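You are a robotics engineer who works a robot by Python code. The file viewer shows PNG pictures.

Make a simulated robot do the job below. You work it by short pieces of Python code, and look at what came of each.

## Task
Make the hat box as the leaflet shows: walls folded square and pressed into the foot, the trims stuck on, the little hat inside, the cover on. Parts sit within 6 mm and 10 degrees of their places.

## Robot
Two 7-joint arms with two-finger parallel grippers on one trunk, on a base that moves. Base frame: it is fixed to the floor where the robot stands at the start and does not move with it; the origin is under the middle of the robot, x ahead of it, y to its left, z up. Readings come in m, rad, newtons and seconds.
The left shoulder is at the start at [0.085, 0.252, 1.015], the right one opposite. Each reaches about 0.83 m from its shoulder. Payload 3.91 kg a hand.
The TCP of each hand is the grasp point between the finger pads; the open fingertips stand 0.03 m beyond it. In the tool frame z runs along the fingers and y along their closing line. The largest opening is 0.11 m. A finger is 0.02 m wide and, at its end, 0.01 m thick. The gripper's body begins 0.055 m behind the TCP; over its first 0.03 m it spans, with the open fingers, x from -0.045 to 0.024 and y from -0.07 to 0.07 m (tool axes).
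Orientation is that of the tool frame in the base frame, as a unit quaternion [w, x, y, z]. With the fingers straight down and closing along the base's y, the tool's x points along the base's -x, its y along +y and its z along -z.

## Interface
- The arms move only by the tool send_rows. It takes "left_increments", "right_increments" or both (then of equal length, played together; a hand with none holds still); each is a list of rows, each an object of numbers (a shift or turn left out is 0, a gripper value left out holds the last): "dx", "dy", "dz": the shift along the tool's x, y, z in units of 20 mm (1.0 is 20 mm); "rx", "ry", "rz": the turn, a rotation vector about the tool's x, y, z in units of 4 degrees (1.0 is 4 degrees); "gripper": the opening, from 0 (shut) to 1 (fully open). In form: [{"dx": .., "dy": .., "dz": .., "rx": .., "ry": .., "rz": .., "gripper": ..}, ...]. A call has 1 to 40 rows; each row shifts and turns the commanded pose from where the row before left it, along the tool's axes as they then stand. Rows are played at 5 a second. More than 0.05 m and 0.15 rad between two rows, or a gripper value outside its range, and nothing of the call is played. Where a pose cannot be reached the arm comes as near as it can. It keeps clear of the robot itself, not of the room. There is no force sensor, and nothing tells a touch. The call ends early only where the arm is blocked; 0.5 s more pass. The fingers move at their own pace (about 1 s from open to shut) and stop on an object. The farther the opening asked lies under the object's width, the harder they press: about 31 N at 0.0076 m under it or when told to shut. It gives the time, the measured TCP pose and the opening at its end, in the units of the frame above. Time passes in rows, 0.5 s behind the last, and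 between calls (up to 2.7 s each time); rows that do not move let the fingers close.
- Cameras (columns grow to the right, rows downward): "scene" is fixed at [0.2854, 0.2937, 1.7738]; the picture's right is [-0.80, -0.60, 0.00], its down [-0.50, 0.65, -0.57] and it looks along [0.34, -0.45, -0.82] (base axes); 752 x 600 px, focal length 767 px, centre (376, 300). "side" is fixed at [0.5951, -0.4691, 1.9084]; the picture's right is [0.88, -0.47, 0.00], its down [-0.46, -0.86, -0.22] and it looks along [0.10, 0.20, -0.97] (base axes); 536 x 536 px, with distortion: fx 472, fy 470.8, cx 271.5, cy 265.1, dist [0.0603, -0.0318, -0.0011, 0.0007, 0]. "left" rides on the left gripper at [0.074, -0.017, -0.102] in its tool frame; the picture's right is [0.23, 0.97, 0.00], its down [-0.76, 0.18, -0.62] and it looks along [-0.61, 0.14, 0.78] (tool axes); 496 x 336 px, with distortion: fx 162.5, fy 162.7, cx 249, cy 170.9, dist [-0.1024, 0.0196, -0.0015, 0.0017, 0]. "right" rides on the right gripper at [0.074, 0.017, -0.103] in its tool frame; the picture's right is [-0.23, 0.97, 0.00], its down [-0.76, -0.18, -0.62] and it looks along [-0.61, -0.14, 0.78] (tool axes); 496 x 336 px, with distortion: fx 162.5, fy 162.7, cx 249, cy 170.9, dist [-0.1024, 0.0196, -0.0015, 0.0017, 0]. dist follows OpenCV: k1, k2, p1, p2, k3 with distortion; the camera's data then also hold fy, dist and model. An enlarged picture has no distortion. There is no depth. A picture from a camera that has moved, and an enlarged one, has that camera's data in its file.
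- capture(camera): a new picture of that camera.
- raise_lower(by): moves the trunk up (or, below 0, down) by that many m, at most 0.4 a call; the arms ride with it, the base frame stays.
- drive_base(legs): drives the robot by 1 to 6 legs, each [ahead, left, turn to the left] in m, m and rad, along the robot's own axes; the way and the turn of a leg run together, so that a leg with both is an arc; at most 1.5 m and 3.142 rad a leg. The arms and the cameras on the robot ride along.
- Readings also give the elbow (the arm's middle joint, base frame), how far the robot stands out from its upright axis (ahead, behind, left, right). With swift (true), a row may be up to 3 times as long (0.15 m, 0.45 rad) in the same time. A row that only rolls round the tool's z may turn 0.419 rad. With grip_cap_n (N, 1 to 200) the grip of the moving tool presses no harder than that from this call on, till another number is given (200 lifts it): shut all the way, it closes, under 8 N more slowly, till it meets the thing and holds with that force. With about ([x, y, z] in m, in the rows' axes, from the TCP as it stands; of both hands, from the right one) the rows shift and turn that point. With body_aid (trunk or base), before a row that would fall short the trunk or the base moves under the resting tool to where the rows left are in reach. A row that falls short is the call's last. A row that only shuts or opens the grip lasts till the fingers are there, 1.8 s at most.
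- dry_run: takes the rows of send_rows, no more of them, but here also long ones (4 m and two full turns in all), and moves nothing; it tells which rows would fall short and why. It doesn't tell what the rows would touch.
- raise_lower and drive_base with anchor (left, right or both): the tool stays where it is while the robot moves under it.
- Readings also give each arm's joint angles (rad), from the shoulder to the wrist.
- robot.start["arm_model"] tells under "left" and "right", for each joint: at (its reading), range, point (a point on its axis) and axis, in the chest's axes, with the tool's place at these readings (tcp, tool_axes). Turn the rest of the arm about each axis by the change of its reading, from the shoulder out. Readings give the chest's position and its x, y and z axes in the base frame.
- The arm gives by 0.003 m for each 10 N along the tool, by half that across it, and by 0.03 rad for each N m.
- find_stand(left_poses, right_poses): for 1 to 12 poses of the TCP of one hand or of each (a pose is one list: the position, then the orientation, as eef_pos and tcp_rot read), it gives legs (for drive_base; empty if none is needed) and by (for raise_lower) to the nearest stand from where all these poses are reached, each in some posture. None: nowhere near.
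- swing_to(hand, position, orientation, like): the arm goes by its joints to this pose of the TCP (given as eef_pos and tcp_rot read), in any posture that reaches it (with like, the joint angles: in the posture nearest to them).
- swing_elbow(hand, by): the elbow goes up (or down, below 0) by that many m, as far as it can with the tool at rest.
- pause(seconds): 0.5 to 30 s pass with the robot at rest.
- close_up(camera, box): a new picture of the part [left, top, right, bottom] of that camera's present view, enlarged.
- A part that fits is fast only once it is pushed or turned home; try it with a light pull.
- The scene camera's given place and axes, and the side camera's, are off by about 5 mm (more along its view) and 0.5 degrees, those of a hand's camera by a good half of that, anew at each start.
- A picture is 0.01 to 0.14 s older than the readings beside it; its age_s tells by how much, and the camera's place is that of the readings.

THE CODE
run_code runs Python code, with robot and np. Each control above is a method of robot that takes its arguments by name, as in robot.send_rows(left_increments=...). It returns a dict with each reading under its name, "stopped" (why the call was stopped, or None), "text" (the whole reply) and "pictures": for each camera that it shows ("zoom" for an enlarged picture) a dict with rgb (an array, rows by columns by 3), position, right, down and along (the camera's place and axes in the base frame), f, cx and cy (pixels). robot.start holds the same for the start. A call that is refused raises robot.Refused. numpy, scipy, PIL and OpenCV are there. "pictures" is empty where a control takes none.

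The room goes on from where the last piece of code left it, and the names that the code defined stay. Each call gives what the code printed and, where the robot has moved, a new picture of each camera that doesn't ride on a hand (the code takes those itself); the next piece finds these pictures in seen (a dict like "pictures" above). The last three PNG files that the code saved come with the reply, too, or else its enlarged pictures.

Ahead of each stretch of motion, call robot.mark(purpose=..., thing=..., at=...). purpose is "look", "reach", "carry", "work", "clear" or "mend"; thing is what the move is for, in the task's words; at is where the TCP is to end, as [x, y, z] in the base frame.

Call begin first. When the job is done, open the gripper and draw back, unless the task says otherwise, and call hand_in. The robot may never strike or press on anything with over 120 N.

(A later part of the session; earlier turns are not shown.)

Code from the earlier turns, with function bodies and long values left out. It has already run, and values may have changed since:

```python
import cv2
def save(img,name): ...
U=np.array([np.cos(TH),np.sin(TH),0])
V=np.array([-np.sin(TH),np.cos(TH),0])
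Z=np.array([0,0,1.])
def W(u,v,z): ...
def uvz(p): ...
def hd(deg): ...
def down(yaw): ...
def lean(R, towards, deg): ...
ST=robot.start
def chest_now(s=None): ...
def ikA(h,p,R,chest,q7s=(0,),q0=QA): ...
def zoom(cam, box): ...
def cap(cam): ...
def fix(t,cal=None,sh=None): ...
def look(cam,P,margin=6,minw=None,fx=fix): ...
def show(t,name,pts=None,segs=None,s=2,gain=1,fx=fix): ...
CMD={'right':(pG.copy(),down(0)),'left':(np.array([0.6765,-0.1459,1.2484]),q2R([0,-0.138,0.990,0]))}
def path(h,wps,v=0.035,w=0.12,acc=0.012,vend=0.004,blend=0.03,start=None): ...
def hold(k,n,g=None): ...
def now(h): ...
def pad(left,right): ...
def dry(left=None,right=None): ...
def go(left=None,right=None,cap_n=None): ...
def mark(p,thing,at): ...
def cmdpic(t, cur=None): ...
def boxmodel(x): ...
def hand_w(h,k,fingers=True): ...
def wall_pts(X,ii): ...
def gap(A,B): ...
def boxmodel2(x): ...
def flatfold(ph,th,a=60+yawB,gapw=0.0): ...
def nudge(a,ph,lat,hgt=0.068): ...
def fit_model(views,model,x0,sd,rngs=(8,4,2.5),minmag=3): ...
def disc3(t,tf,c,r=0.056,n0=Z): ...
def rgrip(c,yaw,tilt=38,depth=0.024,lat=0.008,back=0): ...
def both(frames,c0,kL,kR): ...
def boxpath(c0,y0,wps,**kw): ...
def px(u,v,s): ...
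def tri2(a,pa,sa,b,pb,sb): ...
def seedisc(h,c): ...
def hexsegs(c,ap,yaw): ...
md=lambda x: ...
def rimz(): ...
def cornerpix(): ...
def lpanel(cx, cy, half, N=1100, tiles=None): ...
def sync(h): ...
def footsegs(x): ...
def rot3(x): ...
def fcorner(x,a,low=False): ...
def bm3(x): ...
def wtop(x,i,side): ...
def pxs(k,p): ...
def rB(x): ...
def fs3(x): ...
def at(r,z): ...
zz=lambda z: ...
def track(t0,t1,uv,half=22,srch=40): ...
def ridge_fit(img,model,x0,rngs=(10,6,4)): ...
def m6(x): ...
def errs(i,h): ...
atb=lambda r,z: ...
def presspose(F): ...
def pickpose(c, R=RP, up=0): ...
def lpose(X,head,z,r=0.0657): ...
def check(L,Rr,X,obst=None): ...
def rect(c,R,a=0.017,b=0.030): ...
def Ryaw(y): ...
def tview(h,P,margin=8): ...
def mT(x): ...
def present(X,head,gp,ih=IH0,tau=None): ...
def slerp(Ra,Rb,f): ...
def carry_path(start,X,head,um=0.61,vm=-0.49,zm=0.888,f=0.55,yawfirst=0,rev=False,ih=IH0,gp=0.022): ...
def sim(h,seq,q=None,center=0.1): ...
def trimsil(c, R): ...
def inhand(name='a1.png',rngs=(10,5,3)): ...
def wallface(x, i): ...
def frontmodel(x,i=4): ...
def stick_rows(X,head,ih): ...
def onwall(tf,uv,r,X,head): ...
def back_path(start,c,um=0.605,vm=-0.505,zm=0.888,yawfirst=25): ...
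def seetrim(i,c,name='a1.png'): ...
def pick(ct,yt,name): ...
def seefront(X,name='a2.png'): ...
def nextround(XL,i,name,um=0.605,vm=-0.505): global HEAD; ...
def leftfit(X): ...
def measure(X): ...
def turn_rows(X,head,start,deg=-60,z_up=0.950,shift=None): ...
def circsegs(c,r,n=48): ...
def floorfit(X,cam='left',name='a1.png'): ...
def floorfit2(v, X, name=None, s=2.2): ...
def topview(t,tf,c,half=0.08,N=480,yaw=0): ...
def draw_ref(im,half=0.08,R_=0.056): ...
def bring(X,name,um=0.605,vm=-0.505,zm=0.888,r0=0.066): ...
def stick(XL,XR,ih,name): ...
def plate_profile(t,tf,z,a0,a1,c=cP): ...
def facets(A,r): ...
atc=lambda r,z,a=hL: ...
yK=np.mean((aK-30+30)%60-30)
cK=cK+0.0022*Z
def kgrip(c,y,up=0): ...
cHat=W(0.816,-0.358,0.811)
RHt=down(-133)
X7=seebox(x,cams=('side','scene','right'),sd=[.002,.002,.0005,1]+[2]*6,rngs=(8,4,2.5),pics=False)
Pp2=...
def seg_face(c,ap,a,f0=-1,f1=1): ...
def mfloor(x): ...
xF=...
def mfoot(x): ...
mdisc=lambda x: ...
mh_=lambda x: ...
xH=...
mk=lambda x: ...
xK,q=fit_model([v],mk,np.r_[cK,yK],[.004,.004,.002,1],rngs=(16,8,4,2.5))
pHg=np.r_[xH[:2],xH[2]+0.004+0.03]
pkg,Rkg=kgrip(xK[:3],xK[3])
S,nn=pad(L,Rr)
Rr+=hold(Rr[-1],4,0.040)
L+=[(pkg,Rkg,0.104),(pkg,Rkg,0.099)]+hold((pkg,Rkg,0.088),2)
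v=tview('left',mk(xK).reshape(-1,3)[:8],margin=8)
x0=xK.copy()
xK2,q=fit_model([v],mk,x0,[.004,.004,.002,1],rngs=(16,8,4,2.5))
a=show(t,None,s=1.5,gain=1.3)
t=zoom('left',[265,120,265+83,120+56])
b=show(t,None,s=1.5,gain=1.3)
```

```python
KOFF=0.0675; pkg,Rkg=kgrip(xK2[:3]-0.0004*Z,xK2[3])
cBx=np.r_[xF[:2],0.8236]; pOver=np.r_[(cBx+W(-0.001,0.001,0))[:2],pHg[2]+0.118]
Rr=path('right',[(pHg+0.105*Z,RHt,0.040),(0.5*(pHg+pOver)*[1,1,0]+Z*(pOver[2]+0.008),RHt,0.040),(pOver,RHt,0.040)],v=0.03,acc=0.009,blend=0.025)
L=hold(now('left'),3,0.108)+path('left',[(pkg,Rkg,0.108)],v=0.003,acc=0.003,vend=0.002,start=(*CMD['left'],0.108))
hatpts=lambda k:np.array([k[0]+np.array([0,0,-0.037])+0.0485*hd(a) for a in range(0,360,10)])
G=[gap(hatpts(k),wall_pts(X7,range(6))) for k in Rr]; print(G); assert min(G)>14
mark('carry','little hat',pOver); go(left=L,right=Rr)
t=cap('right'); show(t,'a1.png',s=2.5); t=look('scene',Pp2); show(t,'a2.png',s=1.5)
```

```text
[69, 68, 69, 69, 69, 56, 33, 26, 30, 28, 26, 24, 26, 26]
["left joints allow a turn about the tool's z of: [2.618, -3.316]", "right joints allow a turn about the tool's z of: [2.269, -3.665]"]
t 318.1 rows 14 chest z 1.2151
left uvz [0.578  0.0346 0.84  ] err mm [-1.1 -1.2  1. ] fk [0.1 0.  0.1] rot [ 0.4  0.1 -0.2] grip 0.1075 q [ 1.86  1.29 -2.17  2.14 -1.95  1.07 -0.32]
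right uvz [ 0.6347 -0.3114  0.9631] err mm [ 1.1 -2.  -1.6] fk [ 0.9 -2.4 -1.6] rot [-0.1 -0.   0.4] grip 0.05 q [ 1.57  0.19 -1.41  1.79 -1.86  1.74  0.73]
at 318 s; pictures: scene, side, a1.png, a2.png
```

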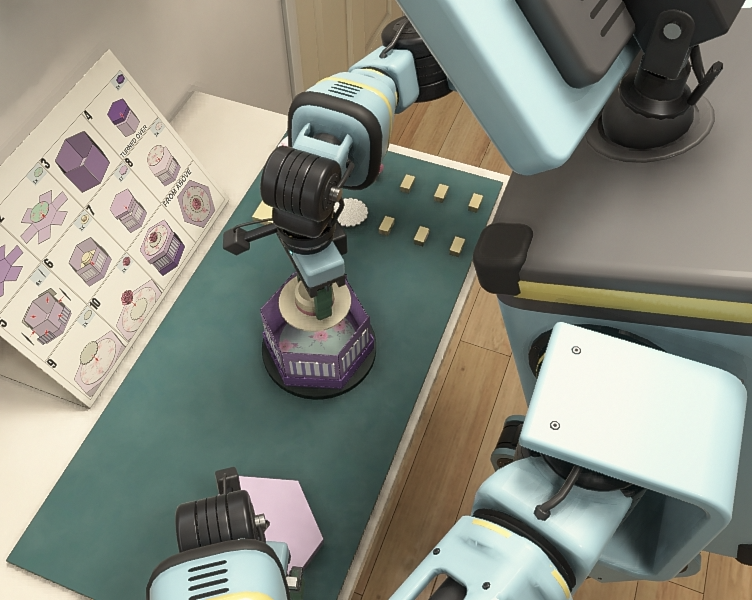

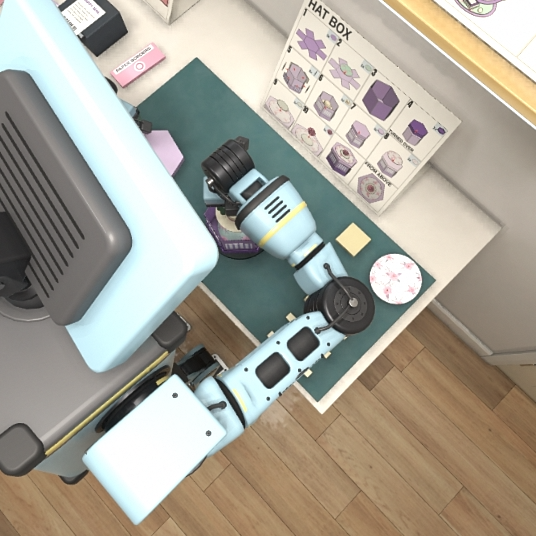

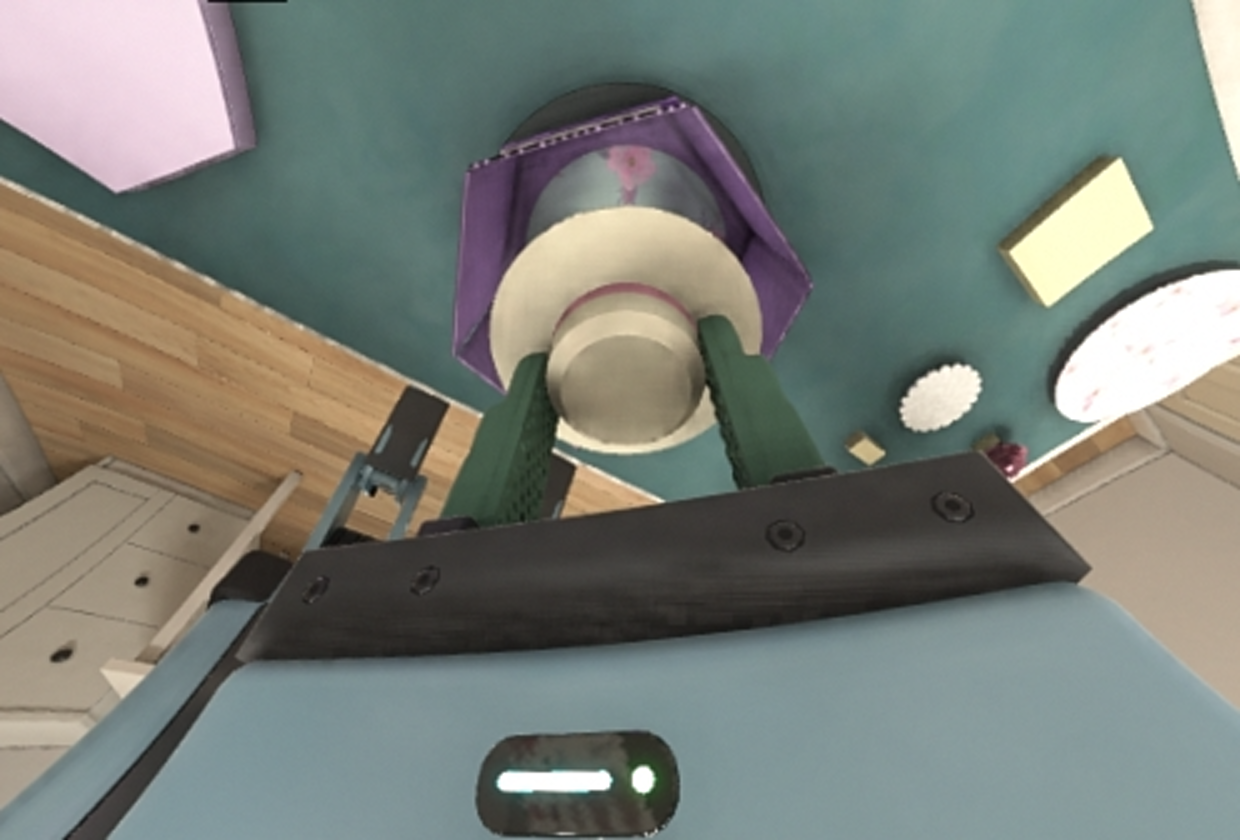

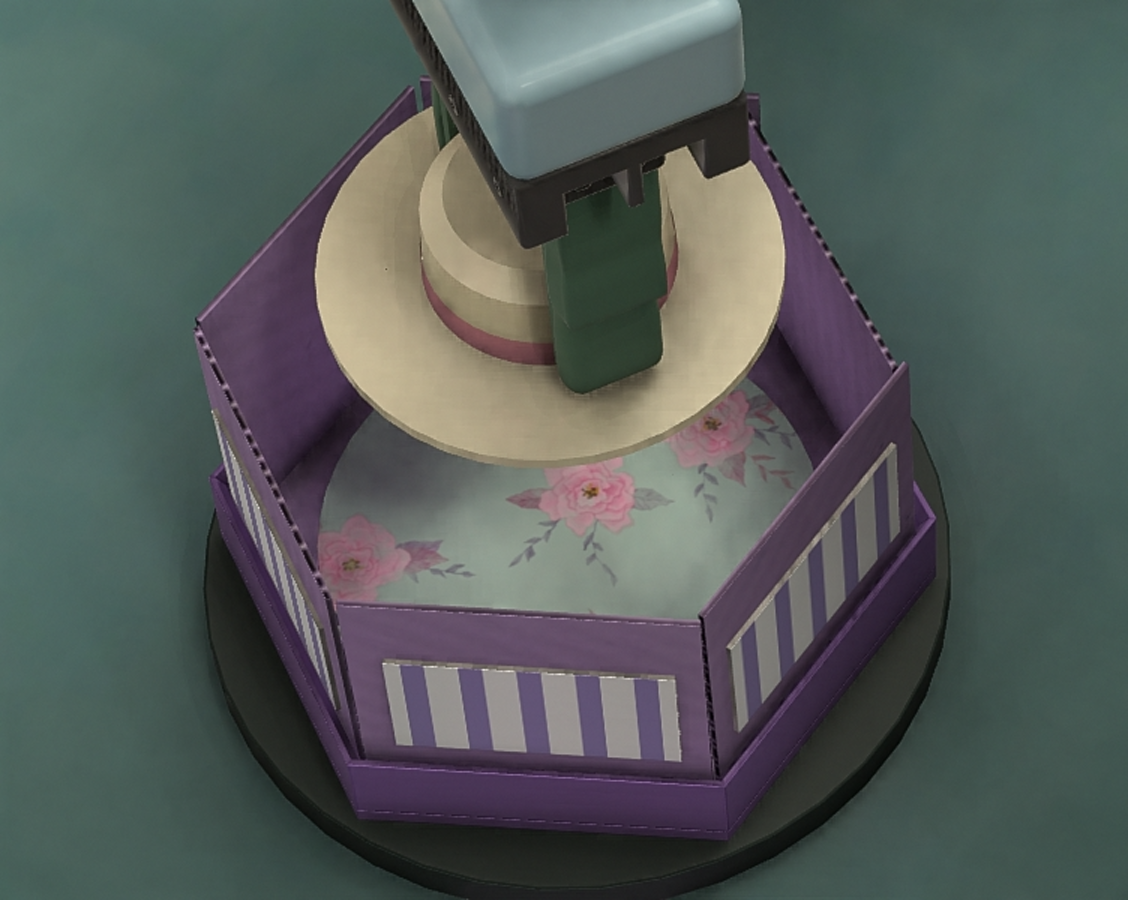

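```python
import inspect
t=cap('right'); show(t,'r.png',s=2,fx=cmdpic)
ts=look('scene',Pp2,margin=40); show(ts,'sc.png',s=1)
td=look('side',Pp2,margin=40); show(td,'sd.png',s=1)
```

```text
at 318 s; pictures: r.png, sc.png, sd.png
```

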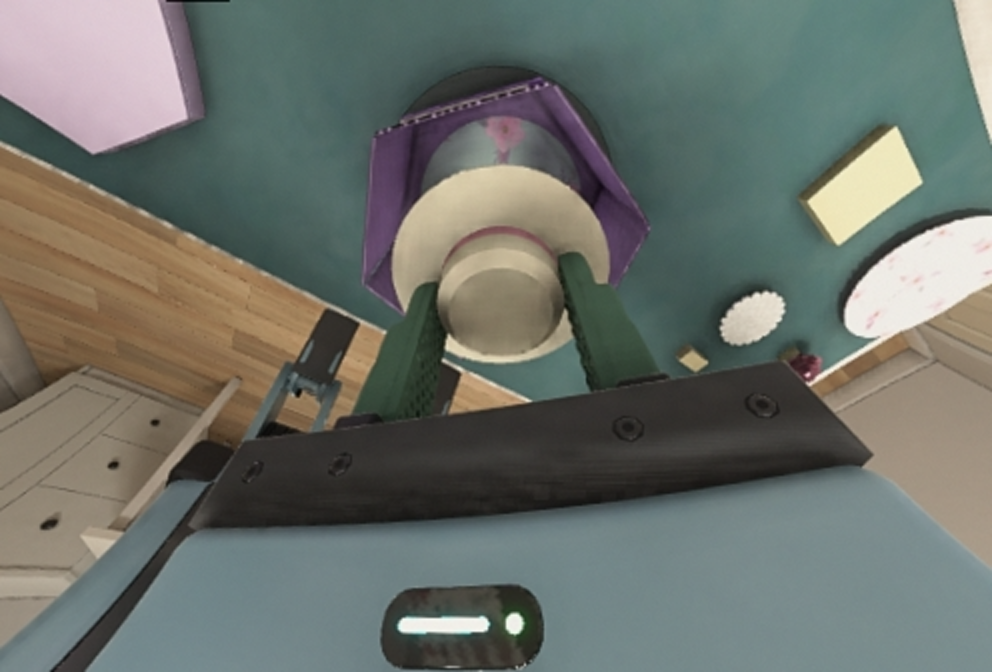

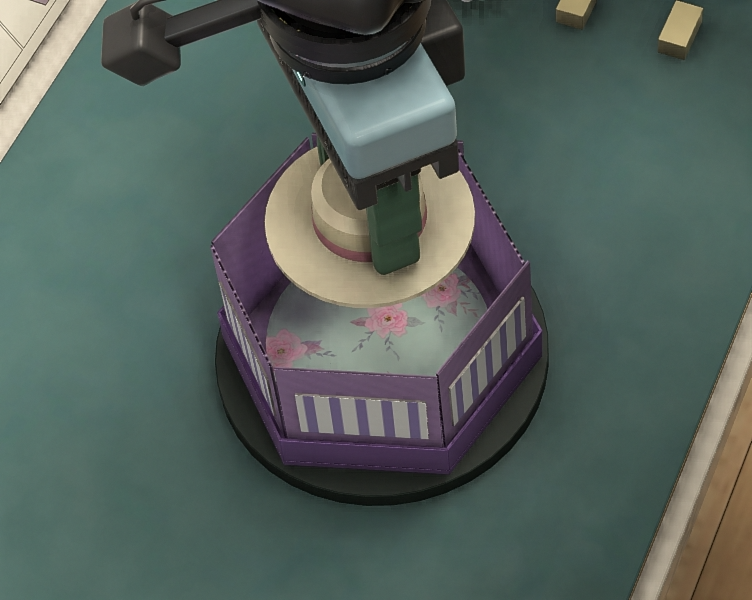

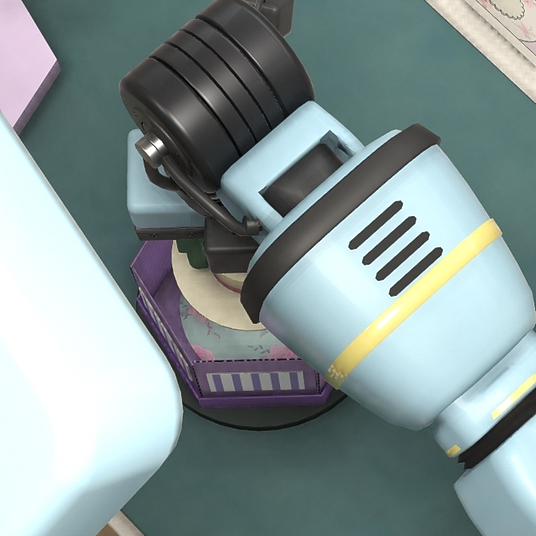

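```python
pT,RT=CMD['right']
Pw=np.array([s[0] for s in boxmodel(X7)]+[s[1] for s in boxmodel(X7)])
v1=tview('right',np.vstack([Pw,circsegs(pT-0.034*Z,0.048)[:,0]]),margin=10)
xb,q=fit_model([v1],lambda x:circsegs(x[:3],x[3]),np.r_[pT-0.034*Z,0.048],[.003,.003,.001,.0005]); print('brim',uvz(xb[:3]),xb[3],q)
Xr,q=fit_model([v1],boxmodel,X7,[.003,.003,.001,1]+[1.0]*6); print('box',uvz(Xr[:3]),Xr[3:].round(1),q)
show(v1[0],'r.png',segs=list(circsegs(xb[:3],xb[3]))+list(boxmodel(Xr)),fx=lambda _:v1[1],s=2)
xs,q=fit_model([(ts,fix(ts))],lambda x:circsegs(x[:3],x[3]),np.r_[pT-0.0355*Z,0.048],[.003,.003,.0005,.0005]); print('brim scene',uvz(xs[:3]),xs[3],q)
show(ts,'sc.png',segs=list(circsegs(xs[:3],xs[3]))+list(boxmodel(X7)),s=1.3)
print(uvz(pT))
```

```text
brim [ 0.6349 -0.311   0.9291] 0.04804902219953431 n=125 inl=0.90 med=0.13
box [ 0.6352 -0.3083  0.8235] [-13.1  89.4  89.8  89.8  91.7  89.8  88.5] n=174 inl=0.66 med=0.25
brim scene [ 0.6363 -0.3158  0.9277] 0.04818252844923813 n=107 inl=0.89 med=0.15
[ 0.6347 -0.3114  0.9631]
at 318 s; pictures: r.png, sc.png
```

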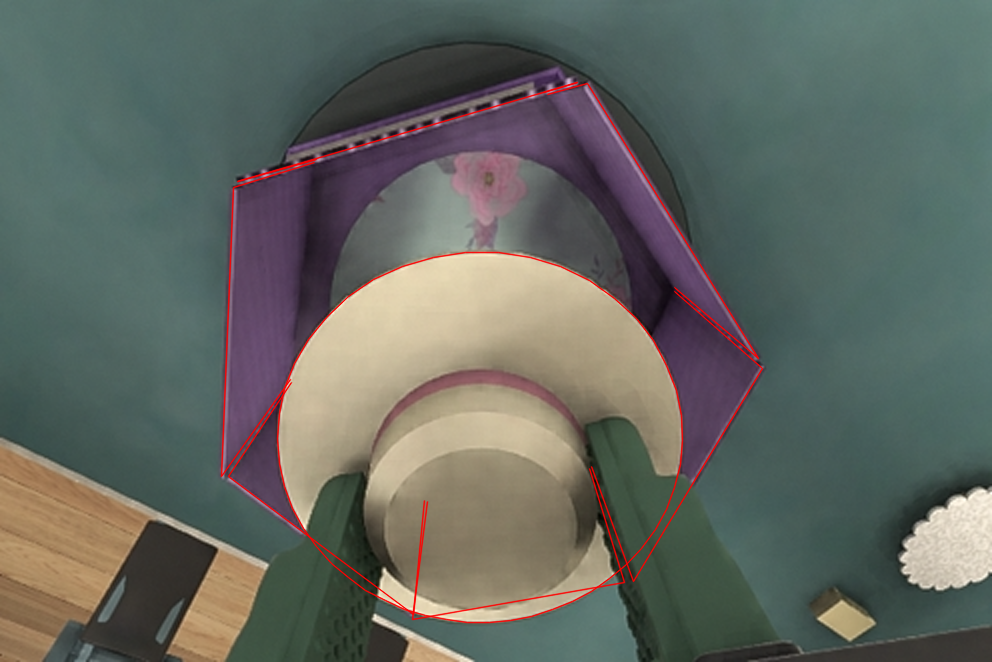

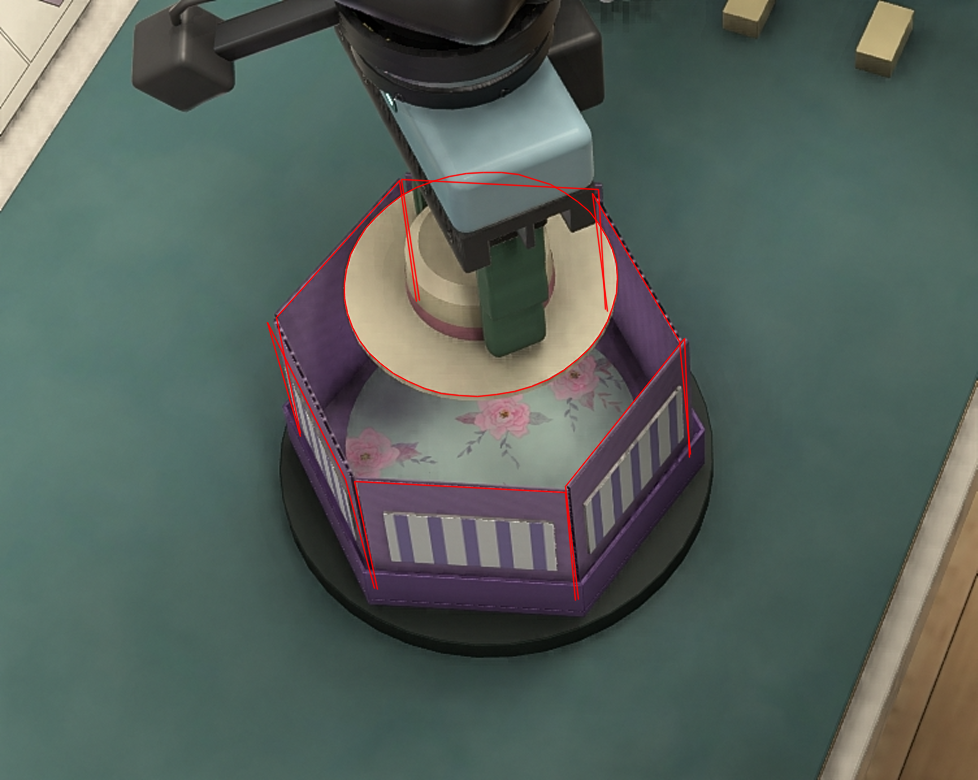

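```python
pS=W(0.6358,-0.3092,0.8618)
s=path('right',[(W(0.6358,-0.3092,0.93),),(pS,)],v=0.018,acc=0.006,vend=0.002)
s+=hold(s[-1],1)
print(len(s),[gap(hand_w('right',k),wall_pts(X7,range(6))) for k in s])
mark('carry','little hat',pS)
go(right=s)
v1=tview('right',np.vstack([Pw,circsegs(pS-0.034*Z,0.048)[:,0]]),margin=10)
xb,q=fit_model([v1],lambda x:circsegs(x[:3],x[3]),np.r_[pS-0.034*Z,0.048],[.003,.003,.001,.0005]); print('brim',uvz(xb[:3]),xb[3],q)
show(v1[0],'r.png',segs=list(circsegs(xb[:3],xb[3])),fx=lambda _:v1[1],s=2)
ts=look('scene',Pp2,margin=20); show(ts,'sc.png',s=1.2)
```

```text
10 [41, 36, 32, 26, 25, 25, 21, 18, 14, 14]
["right joints allow a turn about the tool's z of: [2.618, -3.665]"]
t 320.3 rows 10 chest z 1.2151
left uvz [0.578  0.0346 0.84  ] err mm [-1.1 -1.2  1. ] fk [ 0.2 -0.1  0.1] rot [ 0.4  0.1 -0.2] grip 0.1075 q [ 1.86  1.29 -2.17  2.14 -1.95  1.07 -0.32]
right uvz [ 0.6358 -0.3092  0.8618] err mm [ 1.  -0.7  0.2] fk [ 0.8 -0.4 -0.3] rot [-0.   0.1  0.4] grip 0.05 q [ 1.44  0.18 -1.53  1.67 -2.02  1.57  0.66]
brim [ 0.6359 -0.3087  0.8278] 0.047987410073196575 n=121 inl=0.93 med=0.14
at 320 s; pictures: scene, side, r.png, sc.png
```

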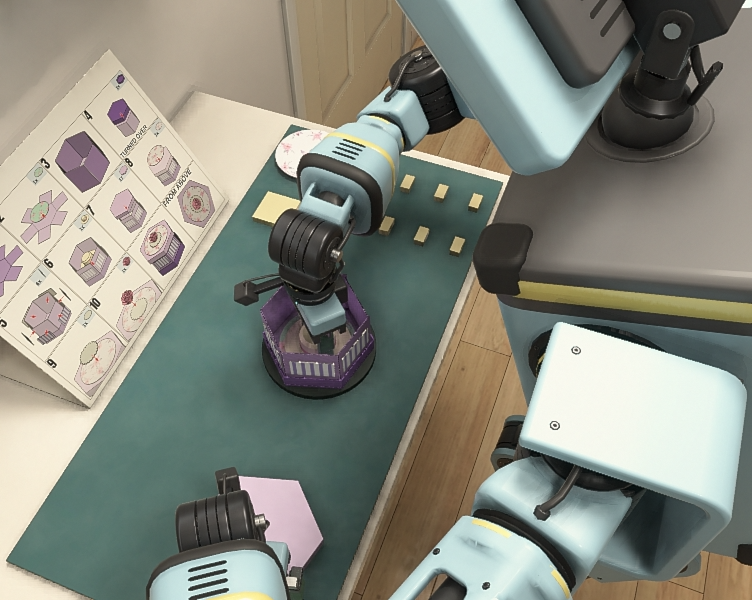

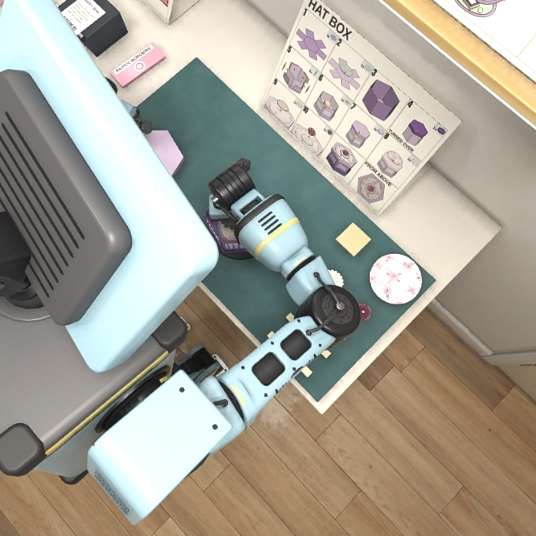

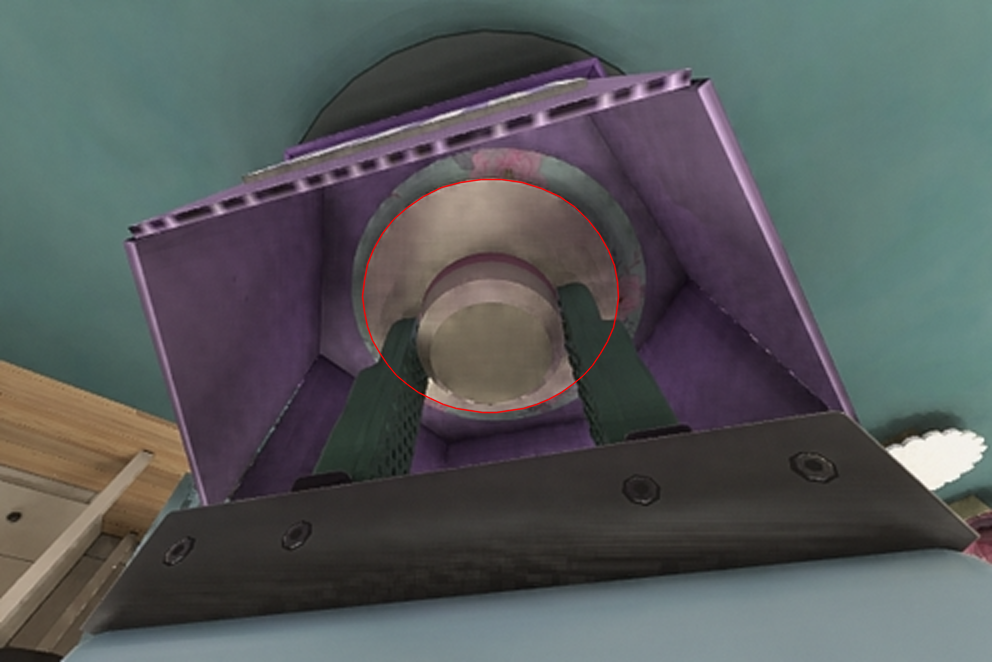

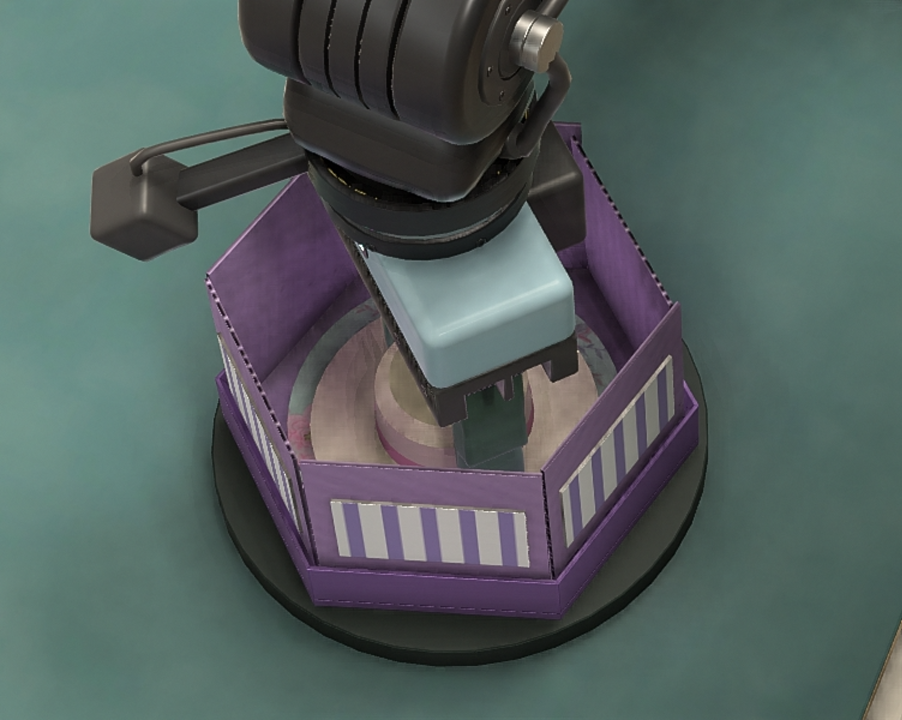

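```python
xg,q=fit_model([v1],lambda x:circsegs(x[:3],x[3]),np.r_[W(0.637,-0.31,0.825),0.056],[.003,.003,.002,.0002],rngs=(6,3,2)); print('green',uvz(xg[:3]),xg[3],q)
Xr,q=fit_model([v1],boxmodel,Xr,[.003,.003,.001,1]+[1.0]*6); print('box',uvz(Xr[:3]),Xr[3:].round(1),q)
show(v1[0],'r.png',segs=list(circsegs(xg[:3],xg[3]))+list(boxmodel(Xr)),fx=lambda _:v1[1],s=2,gain=1.3)
tl=cap('left'); show(tl,'l.png',segs=list(mk(xK2)),fx=cmdpic,s=2)
save(lpanel.__call__(0,0,0.1) if False else np.zeros((2,2,3),np.uint8),'dummy.png') if False else None
```

```text
green [ 0.6371 -0.3114  0.8244] 0.055982707602988444 n=114 inl=0.96 med=0.10
box [ 0.6344 -0.3099  0.8219] [-13.1  89.7  89.1  90.   91.2  94.3  87.9] n=238 inl=0.71 med=0.25
at 320 s; pictures: r.png, l.png
```

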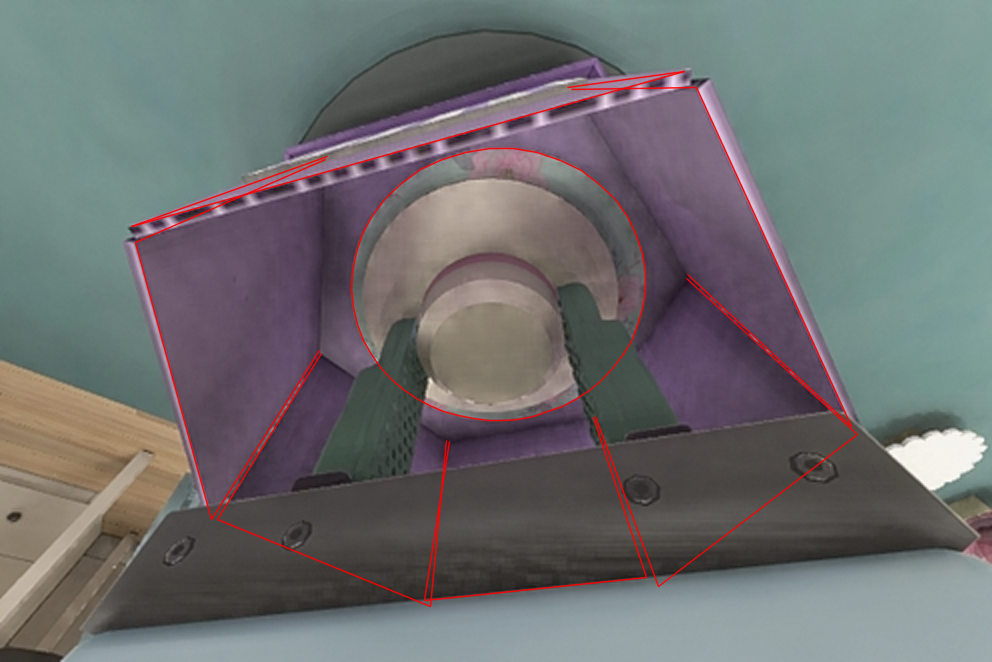

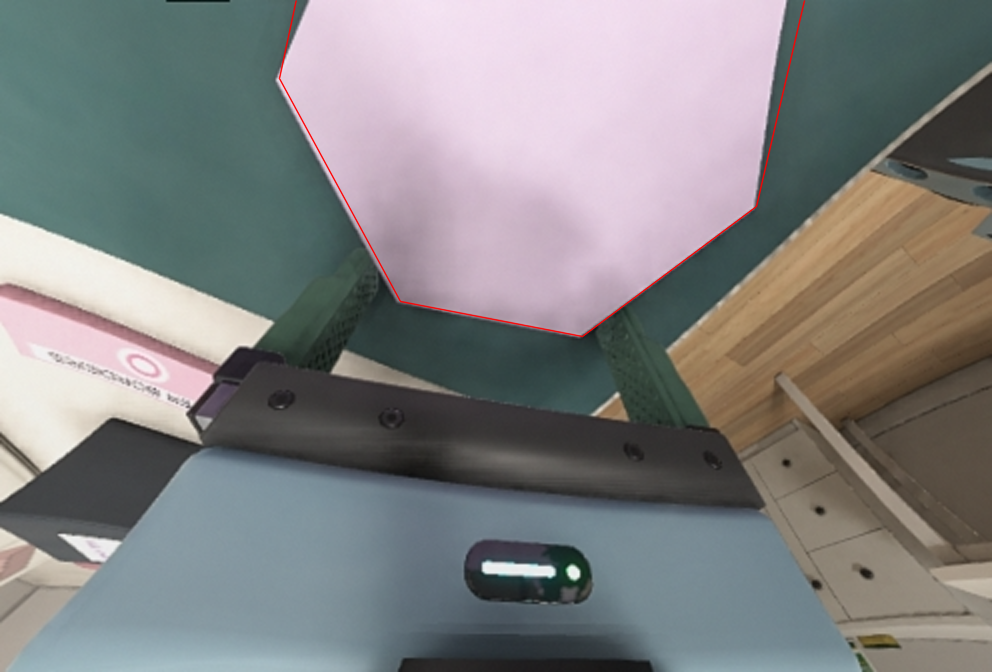

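```python
tleft=tl
cK=xK2[:3].copy(); yK=xK2[3]
def rpush(c,y,d=0.0,ln=16,zc=-0.0065,up=0):
    """right hand shut; inner tip edge d outside the cover's face"""
    a=300+y; R=lean(down(a-90-360),a,ln)
    # inner side of tool y
    sg=-np.sign(R[:,1]@hd(a))
    tip=c+(0.072+d)*hd(a)+(zc+up)*Z
    return tip-R@np.array([0,sg*0.010,0.030]),R
for ln in (10,14,18,22):
    p,R=rpush(cK,yK,0,ln)
    A=hand_w('left',now('left')); B=hand_w('right',(p,R,0.0))
    print(ln,uvz(p),'hands',gap(A,B),'R-box',gap(B,wall_pts(X7,range(6))),'lowest',B[:,2].min().round(4),'ik',round(ikA('right',p,R,chest_now(),(0.5,1.0))[0],2))
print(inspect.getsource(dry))
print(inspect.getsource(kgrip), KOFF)
```

```text
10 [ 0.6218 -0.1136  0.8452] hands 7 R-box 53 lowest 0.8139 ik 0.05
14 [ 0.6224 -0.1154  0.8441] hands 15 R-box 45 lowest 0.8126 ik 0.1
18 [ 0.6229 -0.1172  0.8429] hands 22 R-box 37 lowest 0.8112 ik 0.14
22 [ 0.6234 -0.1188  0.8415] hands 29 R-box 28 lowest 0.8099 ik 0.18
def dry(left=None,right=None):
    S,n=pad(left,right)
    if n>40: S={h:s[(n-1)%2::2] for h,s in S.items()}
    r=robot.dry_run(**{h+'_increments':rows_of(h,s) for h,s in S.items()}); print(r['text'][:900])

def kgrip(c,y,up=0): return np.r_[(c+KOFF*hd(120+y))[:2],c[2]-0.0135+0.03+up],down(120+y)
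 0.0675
at 320 s; pictures: none, as the robot has not moved
```

```python
LN=19
pP,RP=rpush(cK,yK,0.006,LN)
k0=now('right')
s1=[(k0[0],k0[1],0.062)]*2
pU=pS+0.105*Z
s2=path('right',[(pS+0.06*Z,k0[1],0.062),(pU+0.004*Z,k0[1],0.060),(W(0.630,-0.20,0.962),slerp(k0[1],RP,0.55),0.02),(pP+0.055*Z+0.004*hd(286.5),RP,0.0),(pP,RP,0.0)],v=0.032,acc=0.010,vend=0.003,blend=0.025,start=(k0[0],k0[1],0.062))
s=s1+s2
print(len(s)); o=check([now('left')],s,X7)
dry(right=s)
```

```text
18
hands [188, 188, 188, 188, 188, 188, 191, 176, 147, 121, 96, 70, 46, 31, 27, 26, 28, 29]
L-wall [185, 185, 185, 185, 185, 185, 185, 185, 185, 185, 185, 185, 185, 185, 185, 185, 185, 185]
R-wall [9, 9, 9, 16, 15, 20, 34, 38, 36, 28, 37, 52, 50, 41, 37, 33, 30, 29]
R over trims [9, 9, 15, 27, 47, 75, 105, 115, 111, 108, 100, 81, 60, 40, 19, 2, -9, -12]
every row is in reach
at 320 s; pictures: scene, side
```

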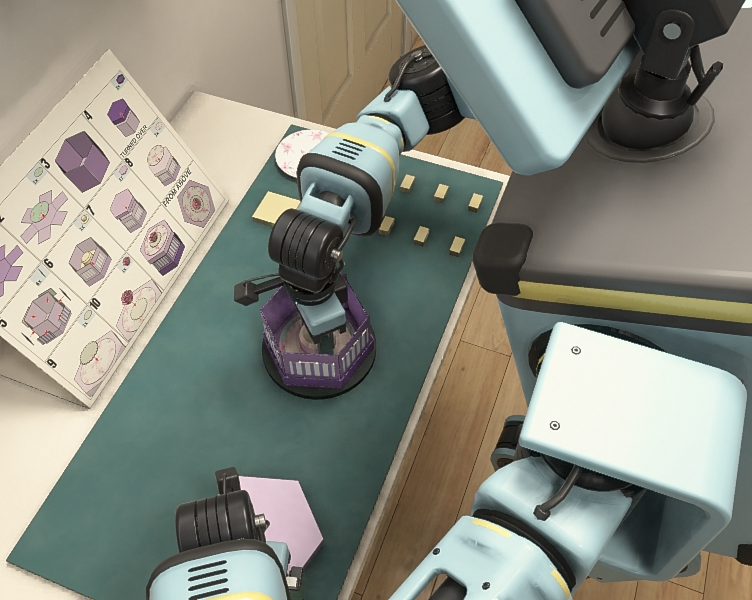

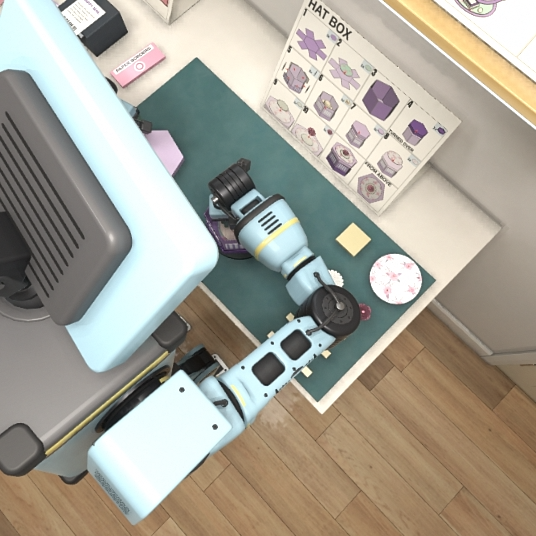

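```python
k0=now('right')
pU=pS+0.105*Z
s=[(k0[0],k0[1],0.060)]*2+path('right',[(pU,k0[1],0.060)],v=0.032,acc=0.010,vend=0.012,start=(k0[0],k0[1],0.060))
mark('clear','little hat',pU)
go(right=s)
vTop=tview('right',Pw,margin=10)
xb,q=fit_model([vTop],lambda x:circsegs(x[:3],x[3]),np.r_[W(0.6359,-0.3087,0.8278),0.048],[.003,.003,.001,.0003]); print('brim',uvz(xb[:3]),xb[3],q)
Xr,q=fit_model([vTop],boxmodel,Xr,[.003,.003,.001,1]+[1.0]*6); print('box',uvz(Xr[:3]),Xr[3:].round(1),q)
show(vTop[0],'r.png',segs=list(circsegs(xb[:3],xb[3])),fx=lambda _:vTop[1],s=2.4,gain=1.2)
ts=look('scene',Pp2,margin=20); show(ts,'sc.png',s=1.2)
```

```text
["right joints allow a turn about the tool's z of: [2.269, -3.665]"]
t 322.6 rows 8 chest z 1.2151
left uvz [0.578  0.0346 0.84  ] err mm [-1.2 -1.1  0.9] fk [-0.5 -0.4 -0.5] rot [ 0.4  0.1 -0.2] grip 0.1075 q [ 1.86  1.28 -2.17  2.14 -1.95  1.07 -0.32]
right uvz [ 0.6358 -0.3092  0.9668] err mm [ 0.2 -0.7  1.1] fk [ 0.9 -1.   0.2] rot [-0.1 -0.   0.4] grip 0.0601 q [ 1.58  0.18 -1.4   1.78 -1.85  1.74  0.73]
brim [ 0.6365 -0.3083  0.8274] 0.04785232915551528 n=144 inl=1.00 med=0.11
box [ 0.6354 -0.3095  0.8225] [-13.   90.2  89.2  90.   92.   93.1  88.7] n=188 inl=0.63 med=0.37
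at 323 s; pictures: scene, side, r.png, sc.png
```

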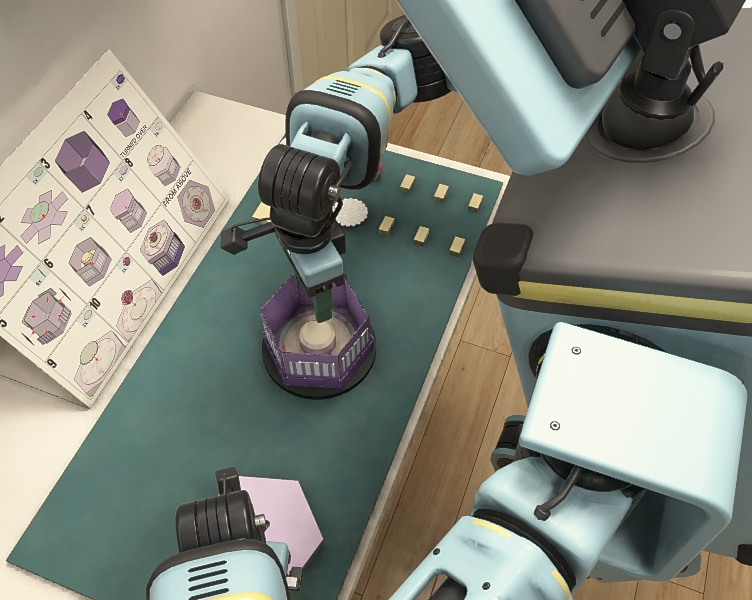

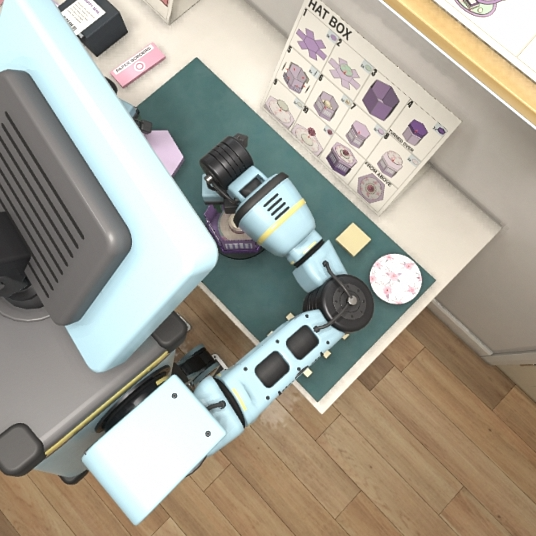

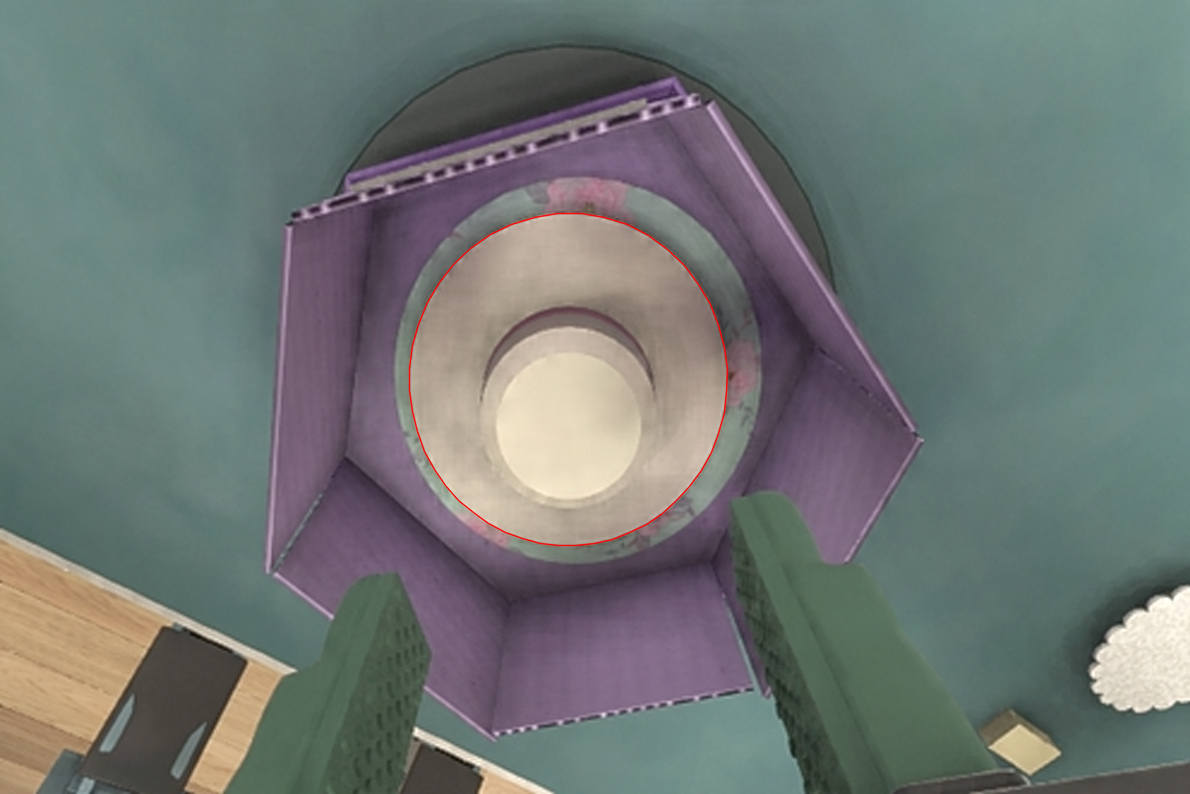

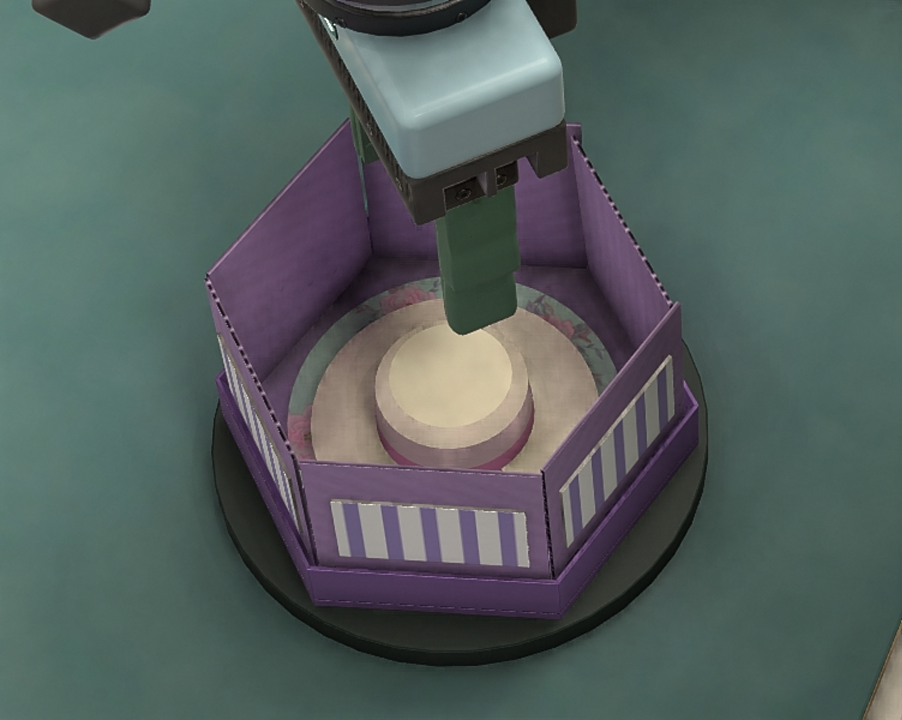

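```python
S=boxmodel(Xr); ztop=S[0::3,:,2].max(), S[1::3,:,2].max(); print(ztop, [np.round(uvz(S[j][k]),4) for j in range(3) for k in range(2)])
cT=np.r_[Xr[:2],0.9025]
im=topview(vTop[0],vTop[1],cT,0.09,1080,0)
def tvpx(p,c,half,N):
    d=p-c; return (int(N/2-(d@V)/half*N/2),int(N/2-(d@U)/half*N/2))
im=np.ascontiguousarray(im)
for ap,col in((0.0705,(255,0,0)),(0.066,(255,255,0))):
    for a,b in hexsegs(cT,ap,-13.0): cv2.line(im,tvpx(a,cT,.09,1080),tvpx(b,cT,.09,1080),col,1,cv2.LINE_AA)
save(im,'top.png')
cS=np.r_[xF[:2],0.9025]
im=np.ascontiguousarray(topview(ts,fix(ts),cS,0.09,1080,0))
for ap,col in((0.0705,(255,0,0)),(0.066,(255,255,0))):
    for a,b in hexsegs(cS,ap,-13.0): cv2.line(im,tvpx(a,cS,.09,1080),tvpx(b,cS,.09,1080),col,1,cv2.LINE_AA)
save(im,'top2.png')
```

```text
(np.float64(0.90246093793305), np.float64(0.90246093793305)) [array([ 0.6905, -0.3599,  0.8225]), array([ 0.6902, -0.3598,  0.9025]), array([ 0.6902, -0.3598,  0.9025]), array([ 0.7067, -0.2881,  0.9025]), array([ 0.7067, -0.2881,  0.9025]), array([ 0.707 , -0.2882,  0.8225])]
at 323 s; pictures: top.png, top2.png
```

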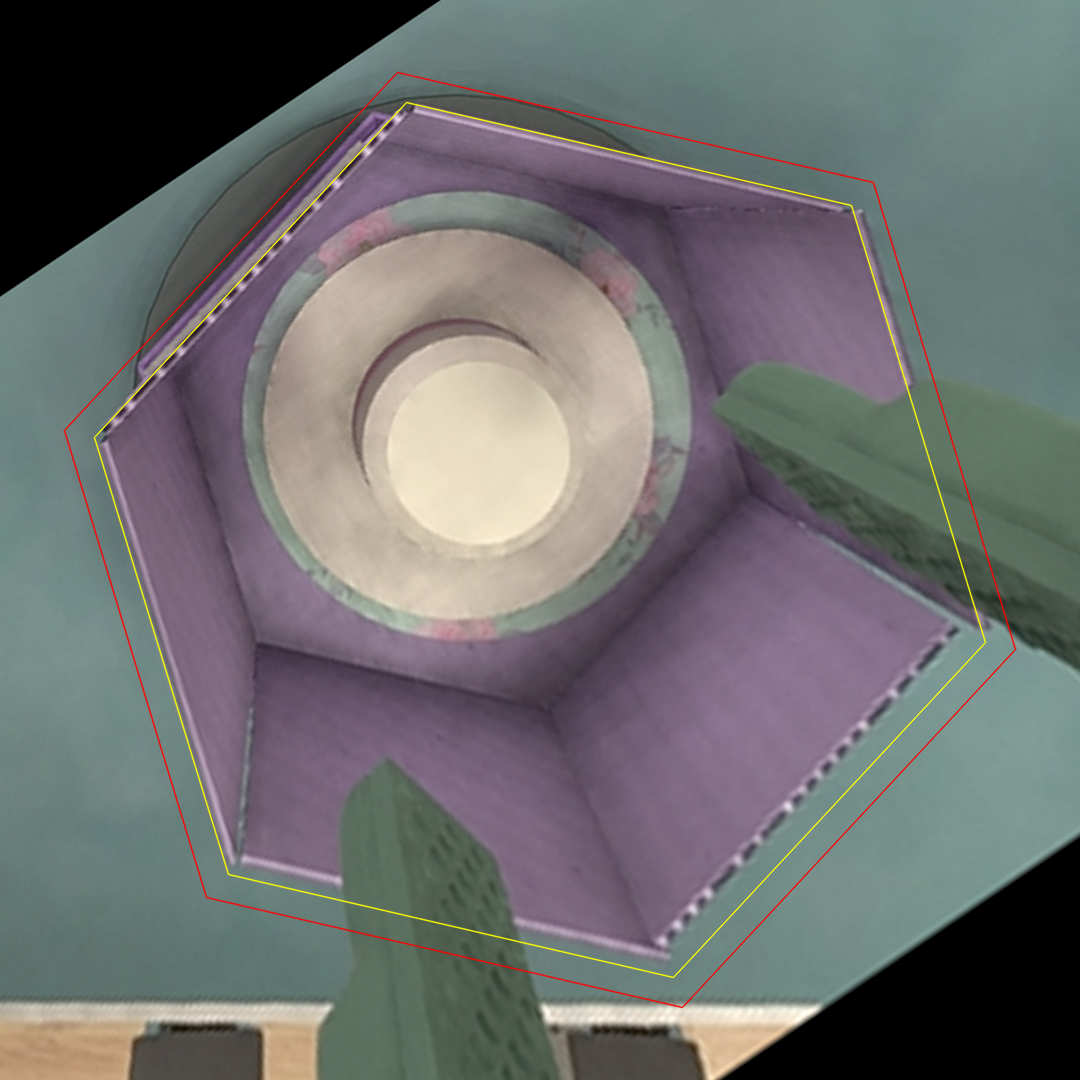

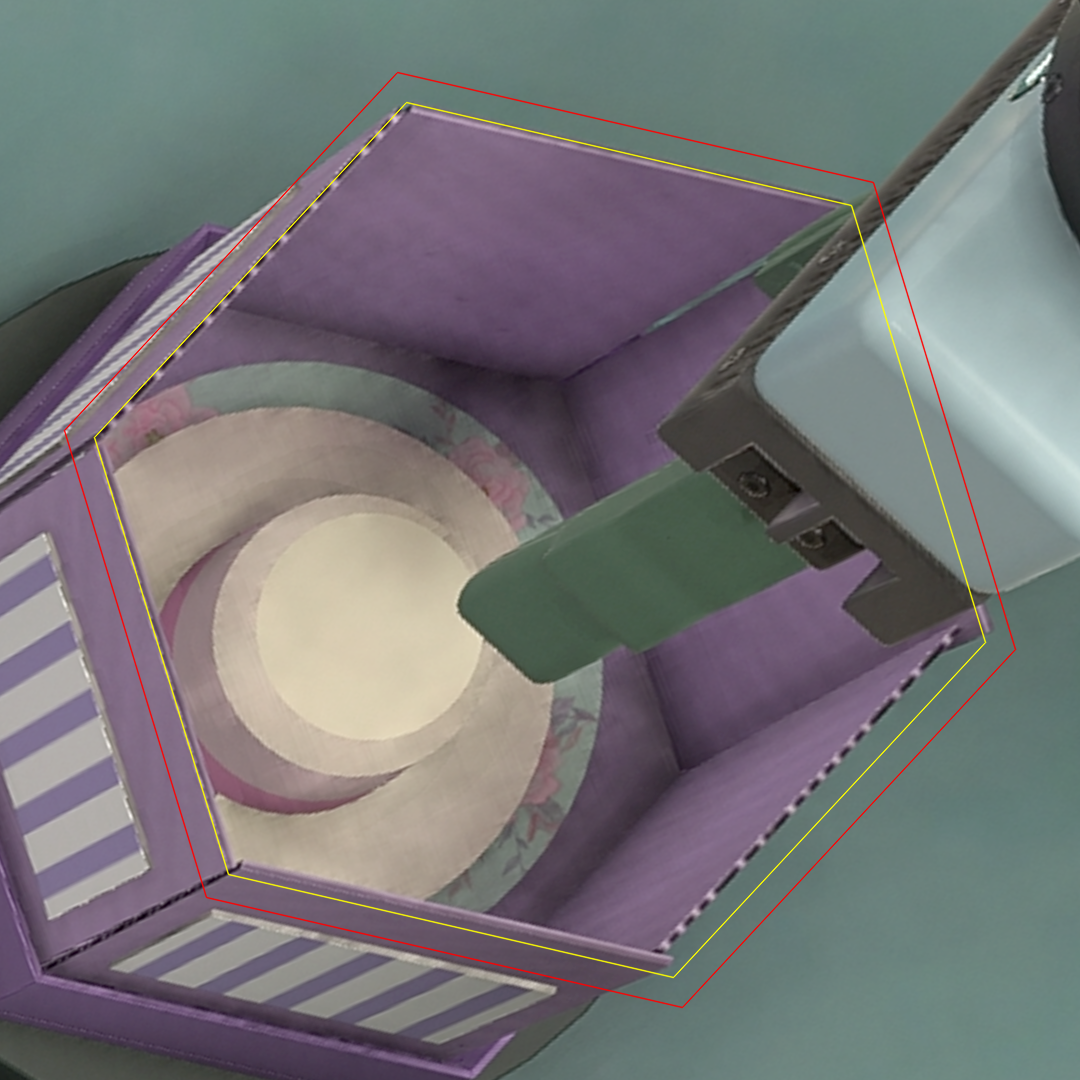

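```python
k0=now('right')
s=path('right',[(W(0.630,-0.205,0.962),slerp(k0[1],RP,0.55),0.02),(pP+0.055*Z+0.004*hd(286.5),RP,0.0),(pP,RP,0.0)],v=0.032,acc=0.010,vend=0.002,blend=0.025)
o=check([now('left')],s,X7)
mark('reach','cover',pP)
go(right=s)
PK=mk(xK2).reshape(-1,3)
vR=tview('right',np.vstack([PK,pP]),margin=10)
xKr,q=fit_model([vR],mk,xK2,[.003,.003,.001,1]); print('cover R',uvz(xKr[:3]),xKr[3],q)
show(vR[0],'r.png',segs=list(mk(xKr)),fx=lambda _:vR[1],s=2.4)
ts=look('scene',np.vstack([PK,pP+0.1*Z]),margin=20); show(ts,'sc.png',s=1.2)
```

```text
hands [189, 177, 159, 135, 110, 84, 59, 37, 28, 26, 27, 29]
L-wall [185, 185, 185, 185, 185, 185, 185, 185, 185, 185, 185, 185]
R-wall [39, 35, 34, 30, 28, 42, 59, 44, 39, 35, 31, 29]
R over trims [113, 112, 110, 108, 104, 89, 70, 50, 30, 10, -4, -12]
["right joints allow a turn about the tool's z of: [1.745, -4.014]"]
t 325.3 rows 12 chest z 1.2152
left uvz [0.578  0.0346 0.84  ] err mm [-1.1 -1.2  1. ] fk [ 0.2 -0.1  0.2] rot [ 0.4  0.1 -0.2] grip 0.1075 q [ 1.86  1.29 -2.17  2.14 -1.95  1.07 -0.32]
right uvz [ 0.6247 -0.1234  0.8425] err mm [-0.2  0.5 -0.9] fk [ 0.1 -0.4 -0.7] rot [ 0.2  0.1 -0. ] grip 0.0 q [ 1.3  -0.24 -1.44  1.16 -2.03  1.28  1.03]
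cover R [ 0.597  -0.0286  0.8243] -13.645794387387523 n=120 inl=1.00 med=0.11
at 325 s; pictures: scene, side, r.png, sc.png
```

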